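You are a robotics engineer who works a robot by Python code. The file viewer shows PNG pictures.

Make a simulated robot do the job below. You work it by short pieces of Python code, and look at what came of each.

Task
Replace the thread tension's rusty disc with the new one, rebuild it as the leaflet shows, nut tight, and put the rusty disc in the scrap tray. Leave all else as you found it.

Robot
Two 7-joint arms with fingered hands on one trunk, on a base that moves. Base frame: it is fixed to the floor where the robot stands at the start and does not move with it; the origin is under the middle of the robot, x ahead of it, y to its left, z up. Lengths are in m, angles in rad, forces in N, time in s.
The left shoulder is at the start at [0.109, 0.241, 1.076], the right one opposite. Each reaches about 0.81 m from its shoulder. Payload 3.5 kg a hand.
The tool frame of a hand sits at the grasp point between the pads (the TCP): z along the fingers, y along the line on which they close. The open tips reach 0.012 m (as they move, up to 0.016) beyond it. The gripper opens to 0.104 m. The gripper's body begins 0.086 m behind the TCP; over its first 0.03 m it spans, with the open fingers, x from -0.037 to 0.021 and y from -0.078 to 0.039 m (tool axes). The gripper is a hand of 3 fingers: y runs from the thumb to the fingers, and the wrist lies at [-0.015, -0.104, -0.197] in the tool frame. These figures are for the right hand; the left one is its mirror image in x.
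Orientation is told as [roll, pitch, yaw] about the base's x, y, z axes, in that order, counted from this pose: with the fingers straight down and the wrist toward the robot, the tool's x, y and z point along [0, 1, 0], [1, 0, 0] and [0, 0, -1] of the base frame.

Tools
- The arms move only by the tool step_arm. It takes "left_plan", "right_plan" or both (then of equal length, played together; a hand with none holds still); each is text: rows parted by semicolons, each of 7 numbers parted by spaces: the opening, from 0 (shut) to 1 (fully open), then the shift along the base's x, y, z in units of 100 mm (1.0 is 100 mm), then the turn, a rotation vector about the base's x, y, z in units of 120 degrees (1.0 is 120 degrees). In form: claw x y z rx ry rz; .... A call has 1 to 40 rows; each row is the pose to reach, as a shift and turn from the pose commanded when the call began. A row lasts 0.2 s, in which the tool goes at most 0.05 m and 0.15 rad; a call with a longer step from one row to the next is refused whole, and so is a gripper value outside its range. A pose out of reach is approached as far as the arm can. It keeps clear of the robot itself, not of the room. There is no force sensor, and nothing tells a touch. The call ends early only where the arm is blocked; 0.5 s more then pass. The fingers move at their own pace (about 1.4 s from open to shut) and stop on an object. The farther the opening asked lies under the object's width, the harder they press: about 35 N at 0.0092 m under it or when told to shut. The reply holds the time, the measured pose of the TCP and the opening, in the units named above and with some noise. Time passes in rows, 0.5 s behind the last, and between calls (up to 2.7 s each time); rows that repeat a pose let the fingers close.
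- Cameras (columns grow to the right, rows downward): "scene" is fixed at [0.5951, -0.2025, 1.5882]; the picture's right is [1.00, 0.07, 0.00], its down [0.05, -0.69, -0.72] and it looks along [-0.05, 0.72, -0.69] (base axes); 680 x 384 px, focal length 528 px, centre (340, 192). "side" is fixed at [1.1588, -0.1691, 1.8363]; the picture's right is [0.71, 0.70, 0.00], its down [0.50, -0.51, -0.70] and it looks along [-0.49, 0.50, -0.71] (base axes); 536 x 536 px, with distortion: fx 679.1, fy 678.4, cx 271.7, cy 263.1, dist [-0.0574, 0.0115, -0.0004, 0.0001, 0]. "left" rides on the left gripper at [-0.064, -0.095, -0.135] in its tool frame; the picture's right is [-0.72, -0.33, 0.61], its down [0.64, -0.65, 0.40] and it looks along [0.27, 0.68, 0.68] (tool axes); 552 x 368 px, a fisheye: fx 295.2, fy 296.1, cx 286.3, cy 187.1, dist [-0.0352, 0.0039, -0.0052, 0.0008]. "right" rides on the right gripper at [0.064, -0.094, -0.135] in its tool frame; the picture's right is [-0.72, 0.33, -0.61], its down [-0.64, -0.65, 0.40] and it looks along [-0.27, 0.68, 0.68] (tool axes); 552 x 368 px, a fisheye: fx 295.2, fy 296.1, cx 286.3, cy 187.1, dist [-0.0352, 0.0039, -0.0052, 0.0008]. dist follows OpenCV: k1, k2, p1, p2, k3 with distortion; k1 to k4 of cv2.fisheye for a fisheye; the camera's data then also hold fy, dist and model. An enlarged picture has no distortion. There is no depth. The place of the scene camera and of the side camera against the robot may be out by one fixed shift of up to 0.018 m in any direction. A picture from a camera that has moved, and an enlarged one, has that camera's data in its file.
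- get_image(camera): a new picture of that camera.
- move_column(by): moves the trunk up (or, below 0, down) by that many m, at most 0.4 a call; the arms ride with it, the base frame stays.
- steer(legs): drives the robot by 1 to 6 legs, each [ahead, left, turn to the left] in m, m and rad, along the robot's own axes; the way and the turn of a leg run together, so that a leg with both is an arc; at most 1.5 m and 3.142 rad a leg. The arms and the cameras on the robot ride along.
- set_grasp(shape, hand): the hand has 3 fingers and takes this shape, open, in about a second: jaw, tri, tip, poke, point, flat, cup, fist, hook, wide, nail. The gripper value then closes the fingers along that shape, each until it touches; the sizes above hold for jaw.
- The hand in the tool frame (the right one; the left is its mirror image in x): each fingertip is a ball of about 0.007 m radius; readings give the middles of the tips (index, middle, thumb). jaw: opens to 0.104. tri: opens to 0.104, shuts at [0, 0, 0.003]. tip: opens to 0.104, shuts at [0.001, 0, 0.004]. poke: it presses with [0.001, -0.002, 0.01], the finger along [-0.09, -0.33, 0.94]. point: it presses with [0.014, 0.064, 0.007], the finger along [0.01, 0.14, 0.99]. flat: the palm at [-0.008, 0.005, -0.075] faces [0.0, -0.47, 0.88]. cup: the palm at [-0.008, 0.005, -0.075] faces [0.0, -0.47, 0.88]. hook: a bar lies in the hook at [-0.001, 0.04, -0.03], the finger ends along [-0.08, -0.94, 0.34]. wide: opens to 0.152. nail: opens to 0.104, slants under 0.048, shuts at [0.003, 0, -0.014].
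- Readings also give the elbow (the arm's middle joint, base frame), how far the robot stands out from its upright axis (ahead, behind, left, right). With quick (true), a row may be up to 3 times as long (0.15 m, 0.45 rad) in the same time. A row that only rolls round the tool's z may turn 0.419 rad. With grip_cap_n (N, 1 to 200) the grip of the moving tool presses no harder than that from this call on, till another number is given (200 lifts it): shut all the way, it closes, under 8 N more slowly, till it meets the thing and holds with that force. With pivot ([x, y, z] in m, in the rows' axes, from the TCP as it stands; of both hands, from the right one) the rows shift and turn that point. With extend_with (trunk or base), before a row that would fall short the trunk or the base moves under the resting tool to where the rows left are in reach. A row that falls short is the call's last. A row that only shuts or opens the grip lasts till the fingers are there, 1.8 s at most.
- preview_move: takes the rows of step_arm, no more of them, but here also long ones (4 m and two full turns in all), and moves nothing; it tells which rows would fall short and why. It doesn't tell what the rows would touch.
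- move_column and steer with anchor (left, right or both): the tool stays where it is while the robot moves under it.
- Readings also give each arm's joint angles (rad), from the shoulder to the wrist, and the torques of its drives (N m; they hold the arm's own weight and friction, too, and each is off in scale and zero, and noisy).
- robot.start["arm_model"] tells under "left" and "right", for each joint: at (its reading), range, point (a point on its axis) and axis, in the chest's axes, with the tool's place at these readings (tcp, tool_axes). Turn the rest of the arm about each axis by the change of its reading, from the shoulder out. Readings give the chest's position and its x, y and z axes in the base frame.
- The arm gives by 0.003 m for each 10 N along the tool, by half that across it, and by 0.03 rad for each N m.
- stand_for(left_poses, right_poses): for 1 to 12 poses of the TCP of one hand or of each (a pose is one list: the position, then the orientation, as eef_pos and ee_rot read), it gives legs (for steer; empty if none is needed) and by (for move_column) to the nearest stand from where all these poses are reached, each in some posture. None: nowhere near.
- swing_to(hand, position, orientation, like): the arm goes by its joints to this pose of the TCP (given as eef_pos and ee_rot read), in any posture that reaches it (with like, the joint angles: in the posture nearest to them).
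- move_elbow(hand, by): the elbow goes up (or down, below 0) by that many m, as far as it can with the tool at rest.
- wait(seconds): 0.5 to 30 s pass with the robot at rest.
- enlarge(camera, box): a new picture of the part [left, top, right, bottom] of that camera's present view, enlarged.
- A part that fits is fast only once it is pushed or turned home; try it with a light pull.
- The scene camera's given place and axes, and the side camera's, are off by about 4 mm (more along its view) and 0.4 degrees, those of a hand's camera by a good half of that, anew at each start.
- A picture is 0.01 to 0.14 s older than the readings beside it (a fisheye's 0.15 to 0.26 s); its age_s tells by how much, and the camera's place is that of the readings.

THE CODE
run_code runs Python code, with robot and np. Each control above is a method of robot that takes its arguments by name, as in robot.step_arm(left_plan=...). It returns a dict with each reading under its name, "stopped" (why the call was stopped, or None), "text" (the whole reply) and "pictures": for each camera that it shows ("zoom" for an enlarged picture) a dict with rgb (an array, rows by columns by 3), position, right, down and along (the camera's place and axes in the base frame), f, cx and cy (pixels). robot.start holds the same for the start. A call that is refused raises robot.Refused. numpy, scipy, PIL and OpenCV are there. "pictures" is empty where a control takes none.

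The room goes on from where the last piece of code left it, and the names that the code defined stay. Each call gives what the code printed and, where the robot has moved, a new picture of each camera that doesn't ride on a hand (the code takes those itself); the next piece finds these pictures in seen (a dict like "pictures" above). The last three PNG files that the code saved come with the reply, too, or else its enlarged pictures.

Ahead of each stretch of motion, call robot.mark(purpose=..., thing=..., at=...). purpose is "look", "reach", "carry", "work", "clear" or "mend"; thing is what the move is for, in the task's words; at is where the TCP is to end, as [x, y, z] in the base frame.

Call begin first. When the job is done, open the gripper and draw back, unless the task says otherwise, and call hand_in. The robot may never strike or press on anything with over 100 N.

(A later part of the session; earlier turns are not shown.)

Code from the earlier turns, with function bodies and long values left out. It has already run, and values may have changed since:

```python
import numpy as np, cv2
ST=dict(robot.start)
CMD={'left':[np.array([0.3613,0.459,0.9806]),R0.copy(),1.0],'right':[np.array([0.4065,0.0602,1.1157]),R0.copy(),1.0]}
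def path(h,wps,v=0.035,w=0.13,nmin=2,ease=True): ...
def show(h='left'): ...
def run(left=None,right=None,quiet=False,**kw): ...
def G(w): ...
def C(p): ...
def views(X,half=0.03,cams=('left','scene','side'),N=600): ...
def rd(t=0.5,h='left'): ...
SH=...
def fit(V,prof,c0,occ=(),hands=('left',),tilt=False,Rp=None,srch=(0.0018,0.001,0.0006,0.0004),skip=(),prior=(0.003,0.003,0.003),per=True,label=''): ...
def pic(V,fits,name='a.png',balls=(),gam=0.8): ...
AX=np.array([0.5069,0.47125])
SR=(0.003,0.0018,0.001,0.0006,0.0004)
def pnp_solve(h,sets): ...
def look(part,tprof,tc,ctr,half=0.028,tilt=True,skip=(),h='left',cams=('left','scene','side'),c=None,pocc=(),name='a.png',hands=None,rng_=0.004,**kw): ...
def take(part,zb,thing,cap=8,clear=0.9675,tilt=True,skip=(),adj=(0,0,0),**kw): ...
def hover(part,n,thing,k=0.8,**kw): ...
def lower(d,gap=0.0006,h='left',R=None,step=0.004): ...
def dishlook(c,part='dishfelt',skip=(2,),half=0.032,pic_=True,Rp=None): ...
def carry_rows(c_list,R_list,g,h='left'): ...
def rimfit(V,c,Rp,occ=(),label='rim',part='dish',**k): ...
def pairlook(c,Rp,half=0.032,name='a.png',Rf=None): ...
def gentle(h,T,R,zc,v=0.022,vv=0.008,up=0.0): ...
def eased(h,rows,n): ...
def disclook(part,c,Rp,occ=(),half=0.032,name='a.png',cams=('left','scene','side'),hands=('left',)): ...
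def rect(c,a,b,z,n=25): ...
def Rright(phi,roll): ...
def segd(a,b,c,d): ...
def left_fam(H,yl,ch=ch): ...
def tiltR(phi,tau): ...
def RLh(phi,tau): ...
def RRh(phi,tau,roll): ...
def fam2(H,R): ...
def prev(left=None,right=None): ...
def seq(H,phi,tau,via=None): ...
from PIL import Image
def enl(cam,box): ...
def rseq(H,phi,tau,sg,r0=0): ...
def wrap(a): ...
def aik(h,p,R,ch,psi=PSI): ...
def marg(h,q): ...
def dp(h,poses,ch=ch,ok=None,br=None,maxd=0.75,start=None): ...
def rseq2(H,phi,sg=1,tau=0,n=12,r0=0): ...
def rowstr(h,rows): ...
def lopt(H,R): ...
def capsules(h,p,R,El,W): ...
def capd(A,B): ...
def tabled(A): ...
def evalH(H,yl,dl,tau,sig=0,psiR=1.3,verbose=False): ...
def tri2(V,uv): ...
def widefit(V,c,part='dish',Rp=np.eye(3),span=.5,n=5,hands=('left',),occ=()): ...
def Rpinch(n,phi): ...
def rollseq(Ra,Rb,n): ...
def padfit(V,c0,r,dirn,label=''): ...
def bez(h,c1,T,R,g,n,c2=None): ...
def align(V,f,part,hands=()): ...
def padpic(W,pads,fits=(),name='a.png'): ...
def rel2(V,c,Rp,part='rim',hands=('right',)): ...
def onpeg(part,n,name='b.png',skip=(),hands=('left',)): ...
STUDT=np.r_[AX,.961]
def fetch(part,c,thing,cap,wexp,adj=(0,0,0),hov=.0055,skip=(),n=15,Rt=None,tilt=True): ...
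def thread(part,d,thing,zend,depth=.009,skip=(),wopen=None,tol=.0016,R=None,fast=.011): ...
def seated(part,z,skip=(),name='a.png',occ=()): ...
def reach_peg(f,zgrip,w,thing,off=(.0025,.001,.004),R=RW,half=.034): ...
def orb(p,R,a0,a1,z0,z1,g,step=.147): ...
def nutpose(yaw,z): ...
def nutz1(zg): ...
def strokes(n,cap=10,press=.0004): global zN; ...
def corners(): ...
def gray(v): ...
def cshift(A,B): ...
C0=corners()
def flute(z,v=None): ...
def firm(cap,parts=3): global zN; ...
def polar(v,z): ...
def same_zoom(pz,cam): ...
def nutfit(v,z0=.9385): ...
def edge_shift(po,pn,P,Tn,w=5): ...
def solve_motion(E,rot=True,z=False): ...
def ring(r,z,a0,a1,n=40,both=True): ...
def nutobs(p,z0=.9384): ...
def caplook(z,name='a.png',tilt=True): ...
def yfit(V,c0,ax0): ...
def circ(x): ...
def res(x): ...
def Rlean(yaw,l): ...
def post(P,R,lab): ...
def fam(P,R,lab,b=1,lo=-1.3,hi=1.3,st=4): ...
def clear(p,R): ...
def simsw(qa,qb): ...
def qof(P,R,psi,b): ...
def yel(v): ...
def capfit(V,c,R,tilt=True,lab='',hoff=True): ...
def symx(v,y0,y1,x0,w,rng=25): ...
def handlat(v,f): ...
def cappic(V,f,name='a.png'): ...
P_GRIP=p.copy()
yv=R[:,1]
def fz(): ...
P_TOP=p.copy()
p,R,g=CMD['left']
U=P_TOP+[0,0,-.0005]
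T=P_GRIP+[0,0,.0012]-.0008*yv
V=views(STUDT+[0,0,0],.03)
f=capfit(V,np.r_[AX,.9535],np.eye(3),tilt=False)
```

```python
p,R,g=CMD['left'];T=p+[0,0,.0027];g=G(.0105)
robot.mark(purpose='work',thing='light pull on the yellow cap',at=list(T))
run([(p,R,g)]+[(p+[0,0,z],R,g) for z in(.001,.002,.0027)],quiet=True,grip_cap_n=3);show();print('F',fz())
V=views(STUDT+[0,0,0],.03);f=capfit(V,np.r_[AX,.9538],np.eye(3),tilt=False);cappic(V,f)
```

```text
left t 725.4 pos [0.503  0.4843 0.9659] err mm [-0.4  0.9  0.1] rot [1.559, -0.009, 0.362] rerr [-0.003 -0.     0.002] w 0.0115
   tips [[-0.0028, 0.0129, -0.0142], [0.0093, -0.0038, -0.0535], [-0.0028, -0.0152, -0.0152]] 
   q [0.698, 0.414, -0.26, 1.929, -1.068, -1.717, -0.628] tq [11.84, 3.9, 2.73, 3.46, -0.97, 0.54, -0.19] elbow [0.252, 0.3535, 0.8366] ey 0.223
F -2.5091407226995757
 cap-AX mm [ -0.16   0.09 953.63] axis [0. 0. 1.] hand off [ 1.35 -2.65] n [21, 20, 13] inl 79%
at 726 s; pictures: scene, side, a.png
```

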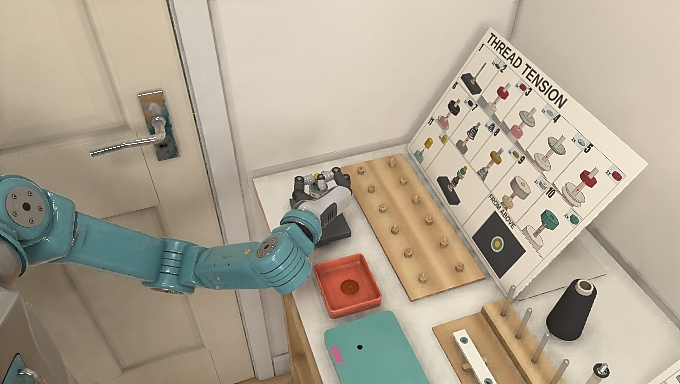

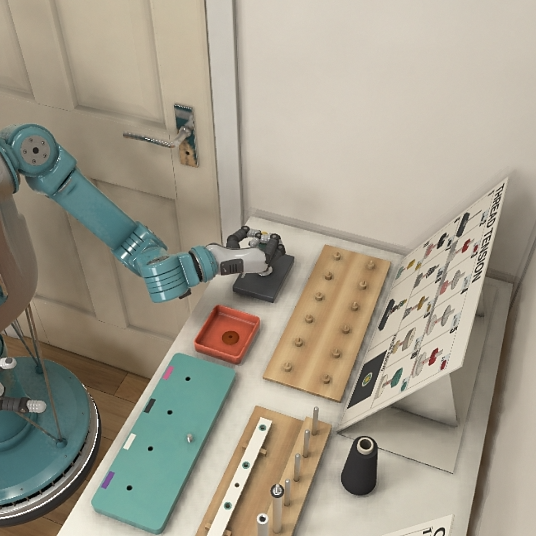

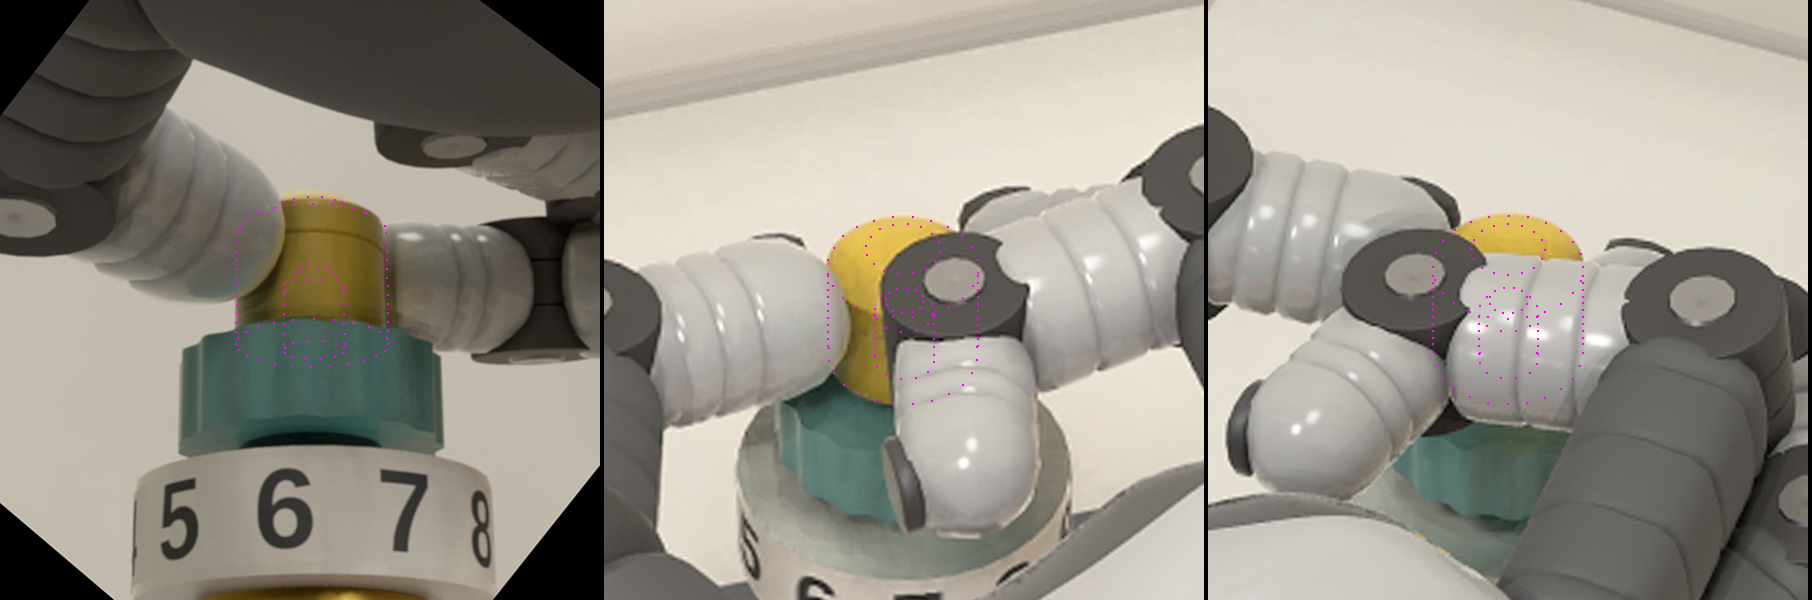

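```python
p,R,g=CMD['left'];T=np.array([.39,.43,1.10]);RT2=Rlean(.6,1.5)
l0=[(p,R,G(.018)),(p,R,G(.026)),(p+[0,0,.004],R,G(.028)),(p+[0,0,.013],R,G(.03)),(p+[0,0,.027],R,G(.033))]
sv_=CMD['left'];CMD['left']=list(l0[-1]);q=l0[-1][0]
l=path('left',[(q+[-.012,-.008,.04],Rlean(.4,1.55),G(.05)),(T,RT2,1.0)],v=.028);CMD['left']=sv_
print(len(l),prev(l0+l))
robot.mark(purpose='clear',thing='thread tension',at=list(T))
run(l0+l,quiet=True,grip_cap_n=200);show()
V=views(np.r_[AX,.925],.055,('scene','side'),N=850);pic(V,[],'b.png')
Vc=views(STUDT,.028,('scene','side'));f=fit(Vc,SH['cap'],np.r_[AX,.9534],tilt=True,per=False,hands=(),srch=SR,prior=(.001,.001,.003),label='cap');pic(Vc,[f],'a.png')
S_=robot.enlarge(camera='scene',box=[400,20,660,300])['pictures']['zoom'];Image.fromarray(S_['rgb']).save('c.png')
```

```text
8 every row is in reach
left t 731.9 pos [0.3894 0.4297 1.0999] err mm [-0.6 -0.3 -0.1] rot [1.503, -0.001, 0.597] rerr [ 0.003  0.001 -0.003] w 0.0911
   tips [[0.0002, 0.058, 0.0023], [0.0086, -0.0049, -0.047], [0.0003, -0.0581, 0.0025]] 
   q [0.983, 0.169, -0.222, 2.218, -1.504, -1.892, -1.3] tq [11.48, 0.9, 1.25, 0.49, -0.16, 0.76, -0.04] elbow [0.328, 0.2851, 0.8718] ey 0.130
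cap c [506.61 471.69 953.34] axis [ 0.001 -0.006  1.   ] inl 97%
at 734 s; pictures: scene, side, b.png, a.png, c.png
```

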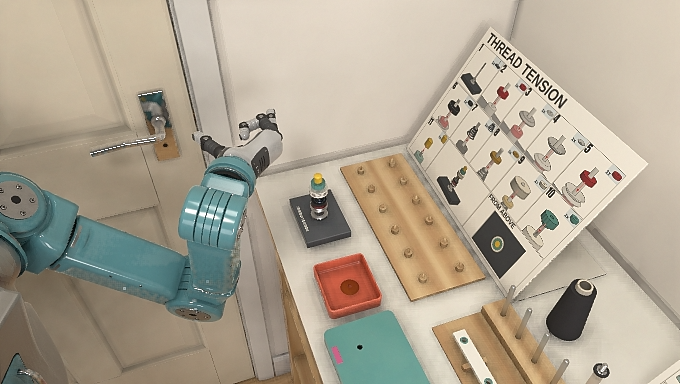

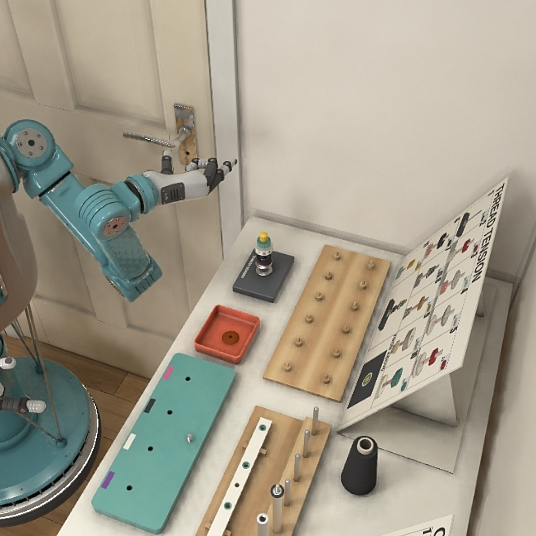

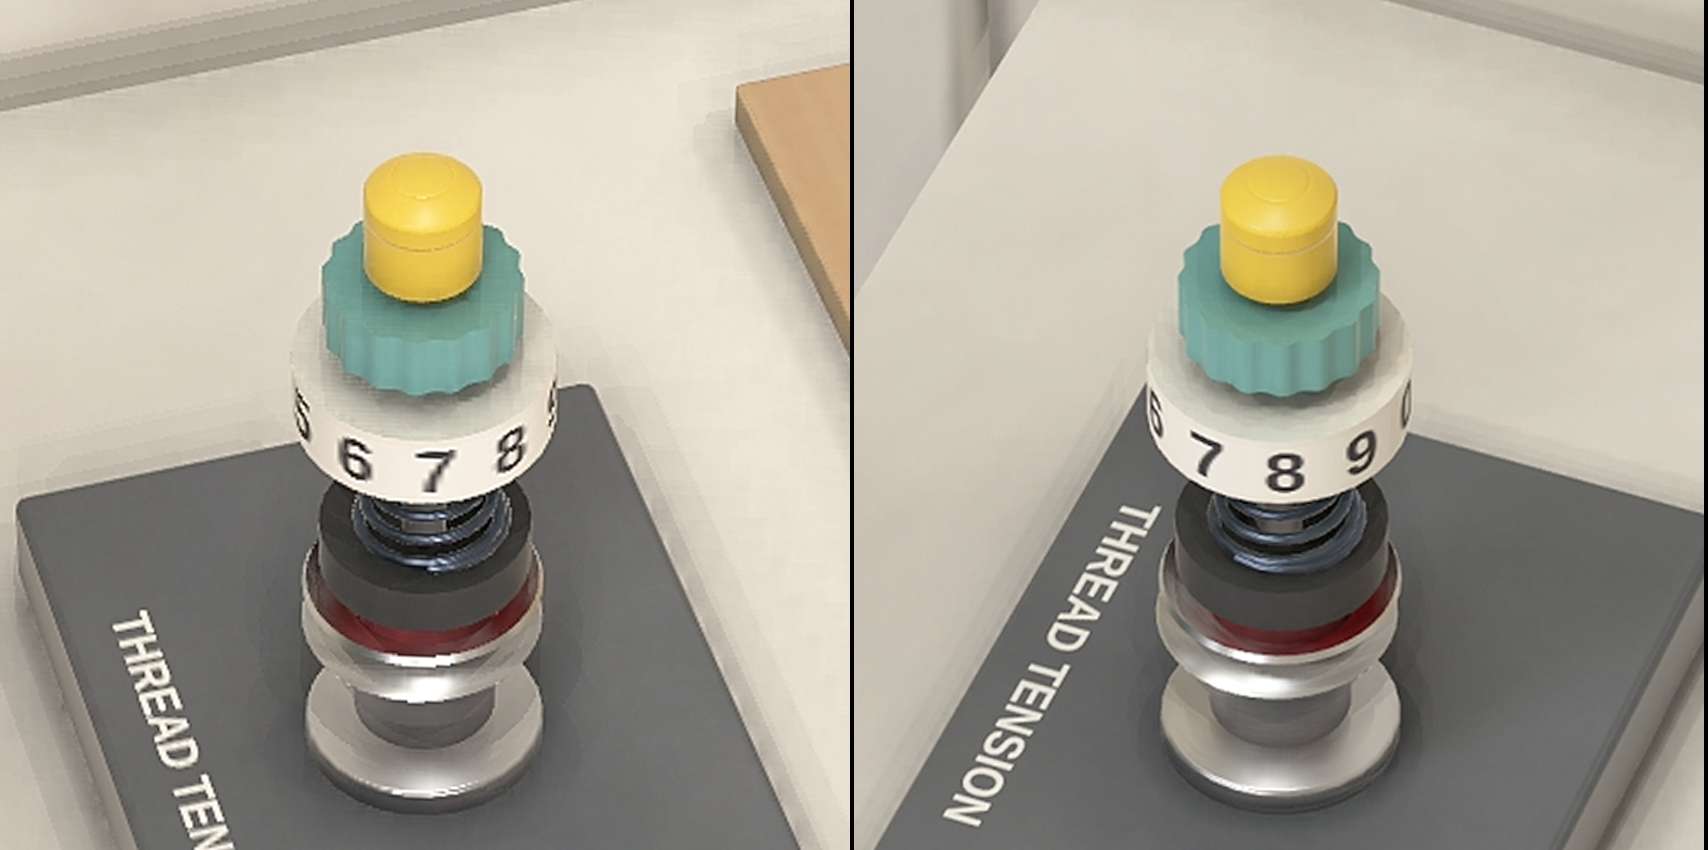

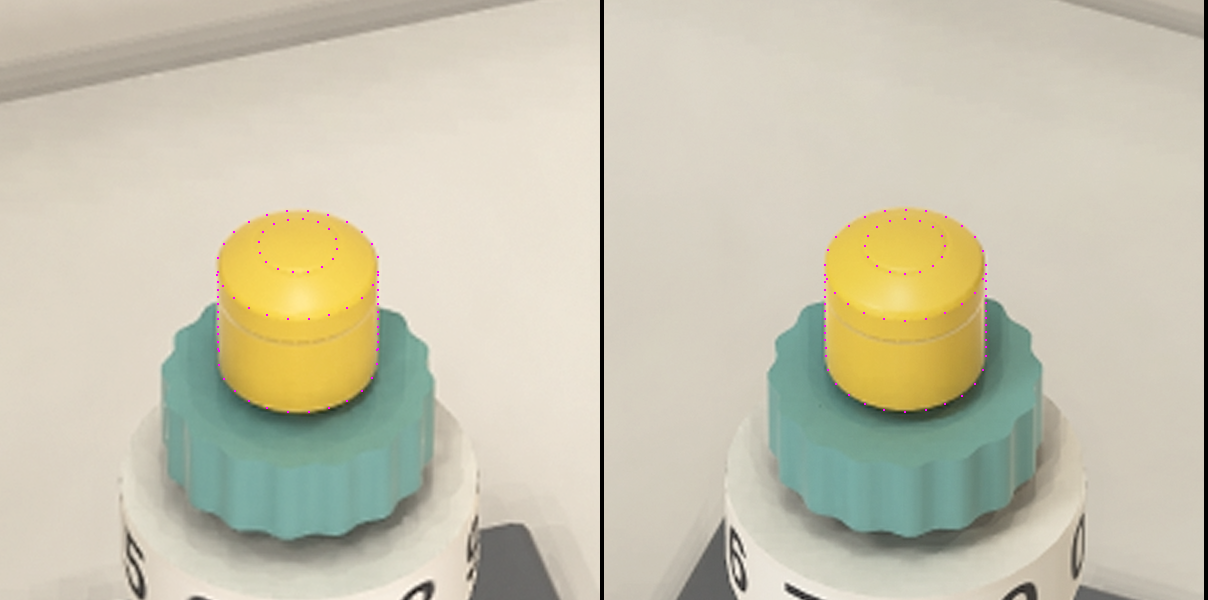

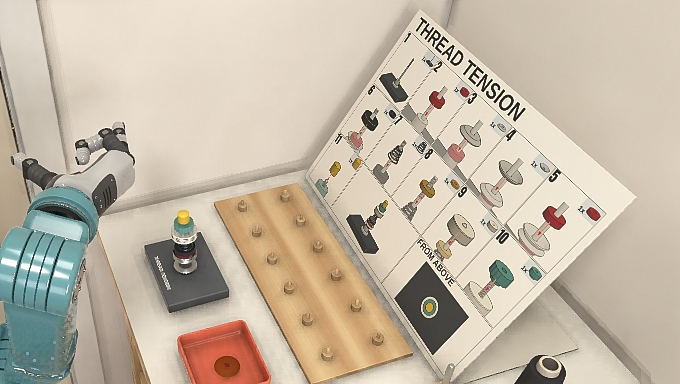

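```python
st=robot.start['pictures'];now={c:robot.get_image(camera=c)['pictures'][c] for c in('scene','side')}
a=np.hstack([st['side']['rgb'][150:,60:],now['side']['rgb'][150:,60:]]);Image.fromarray(a.astype(np.uint8)).resize((a.shape[1]*2,a.shape[0]*2),Image.LANCZOS).save('a.png')
a=np.hstack([st['scene']['rgb'][:,230:],now['scene']['rgb'][:,230:]]);Image.fromarray(a.astype(np.uint8)).resize((a.shape[1]*2,a.shape[0]*2),Image.LANCZOS).save('b.png')
try: print(cshift(C0,corners()))
except Exception as e: print('plate',e)
Vn=views(np.r_[AX,.945],.03,('scene','side'));fn=fit(Vn,SH['nut'],np.r_[AX,.9384],tilt=False,per=False,hands=(),occ=[('cap',f['c'])],srch=SR,prior=(.001,.001,.003),label='nut')
Vt=views(np.array([.571,.327,.86]),.06,('scene','side'));pic(Vt,[],'c.png');rd();print(ST['right_width'],ST['right_eef_pos'])
```

```text
plate 'pD'
nut c [506.68 471.58 938.28] axis  inl 86% 
left t 739.4 pos [0.3898 0.4298 1.0998] err mm [-0.2 -0.2 -0.2] rot [1.503, -0.001, 0.597] rerr [ 0.003  0.001 -0.003] w 0.0979
   tips [[0.0007, 0.0592, 0.0017], [0.0086, -0.0049, -0.047], [0.0002, -0.0598, 0.001]] 
   q [0.983, 0.169, -0.222, 2.215, -1.504, -1.89, -1.299] tq [10.97, 0.92, 1.07, 0.82, -0.1, 0.68, -0.09] elbow [0.328, 0.2851, 0.8718] ey 0.130
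0.0905 [0.5688, -0.0403, 1.0753]
at 740 s; pictures: scene, side, a.png, b.png, c.png
```

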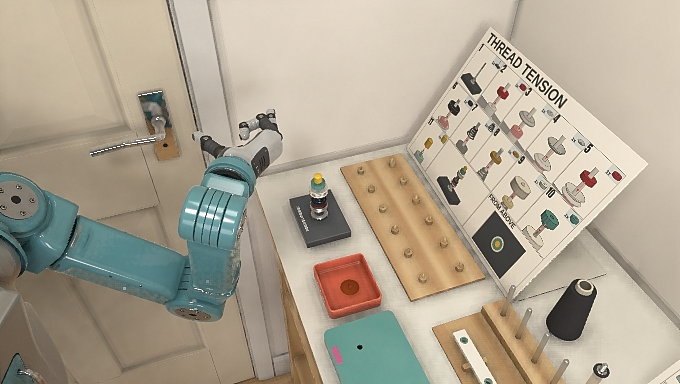

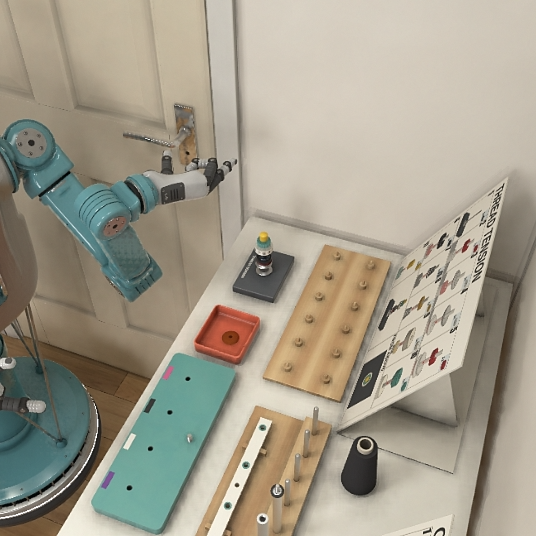

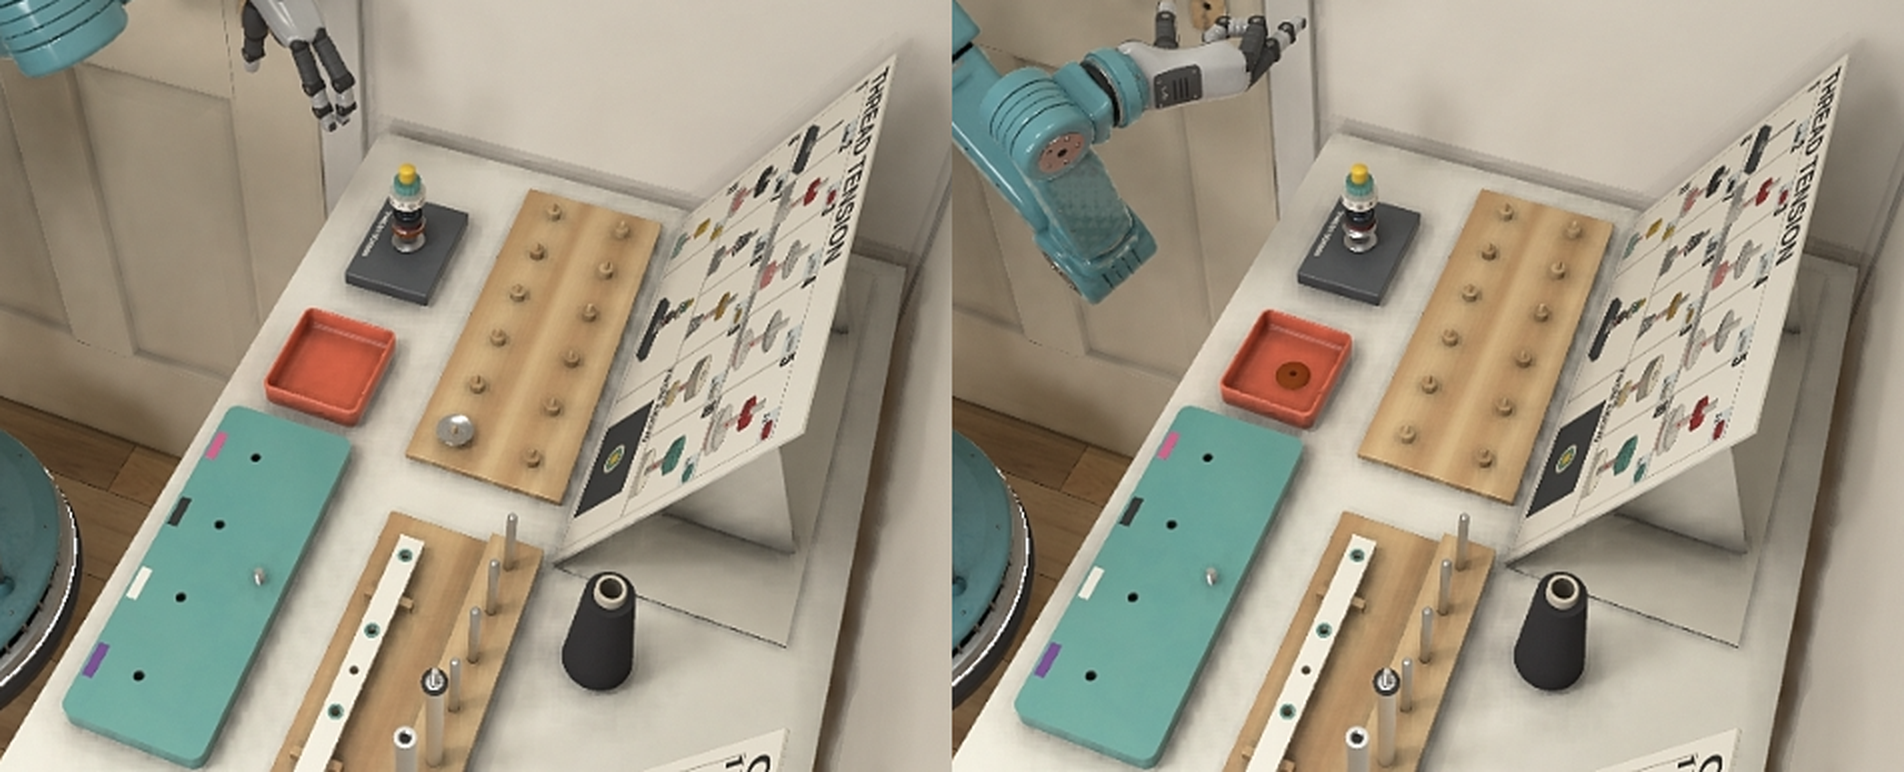

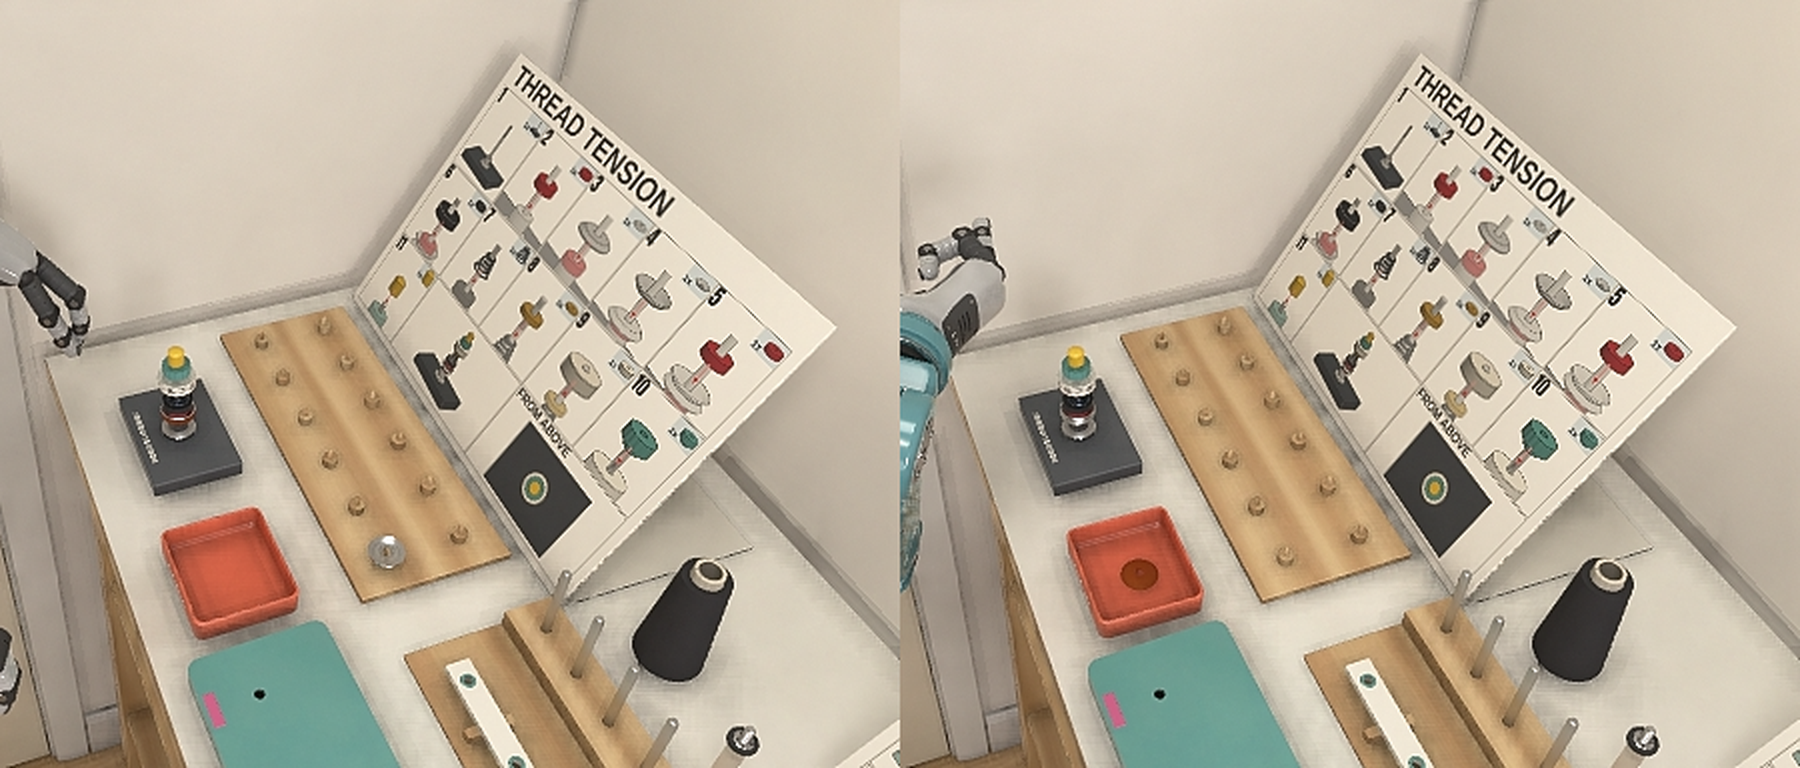

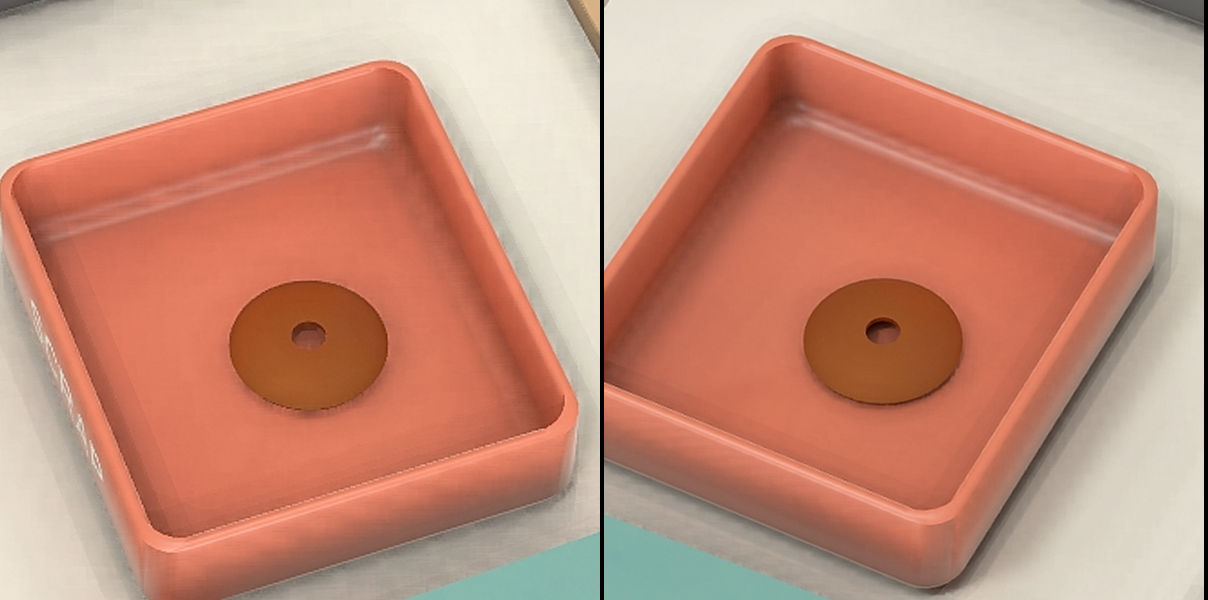

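Request:
hand_in()

```text
Handed in.
```

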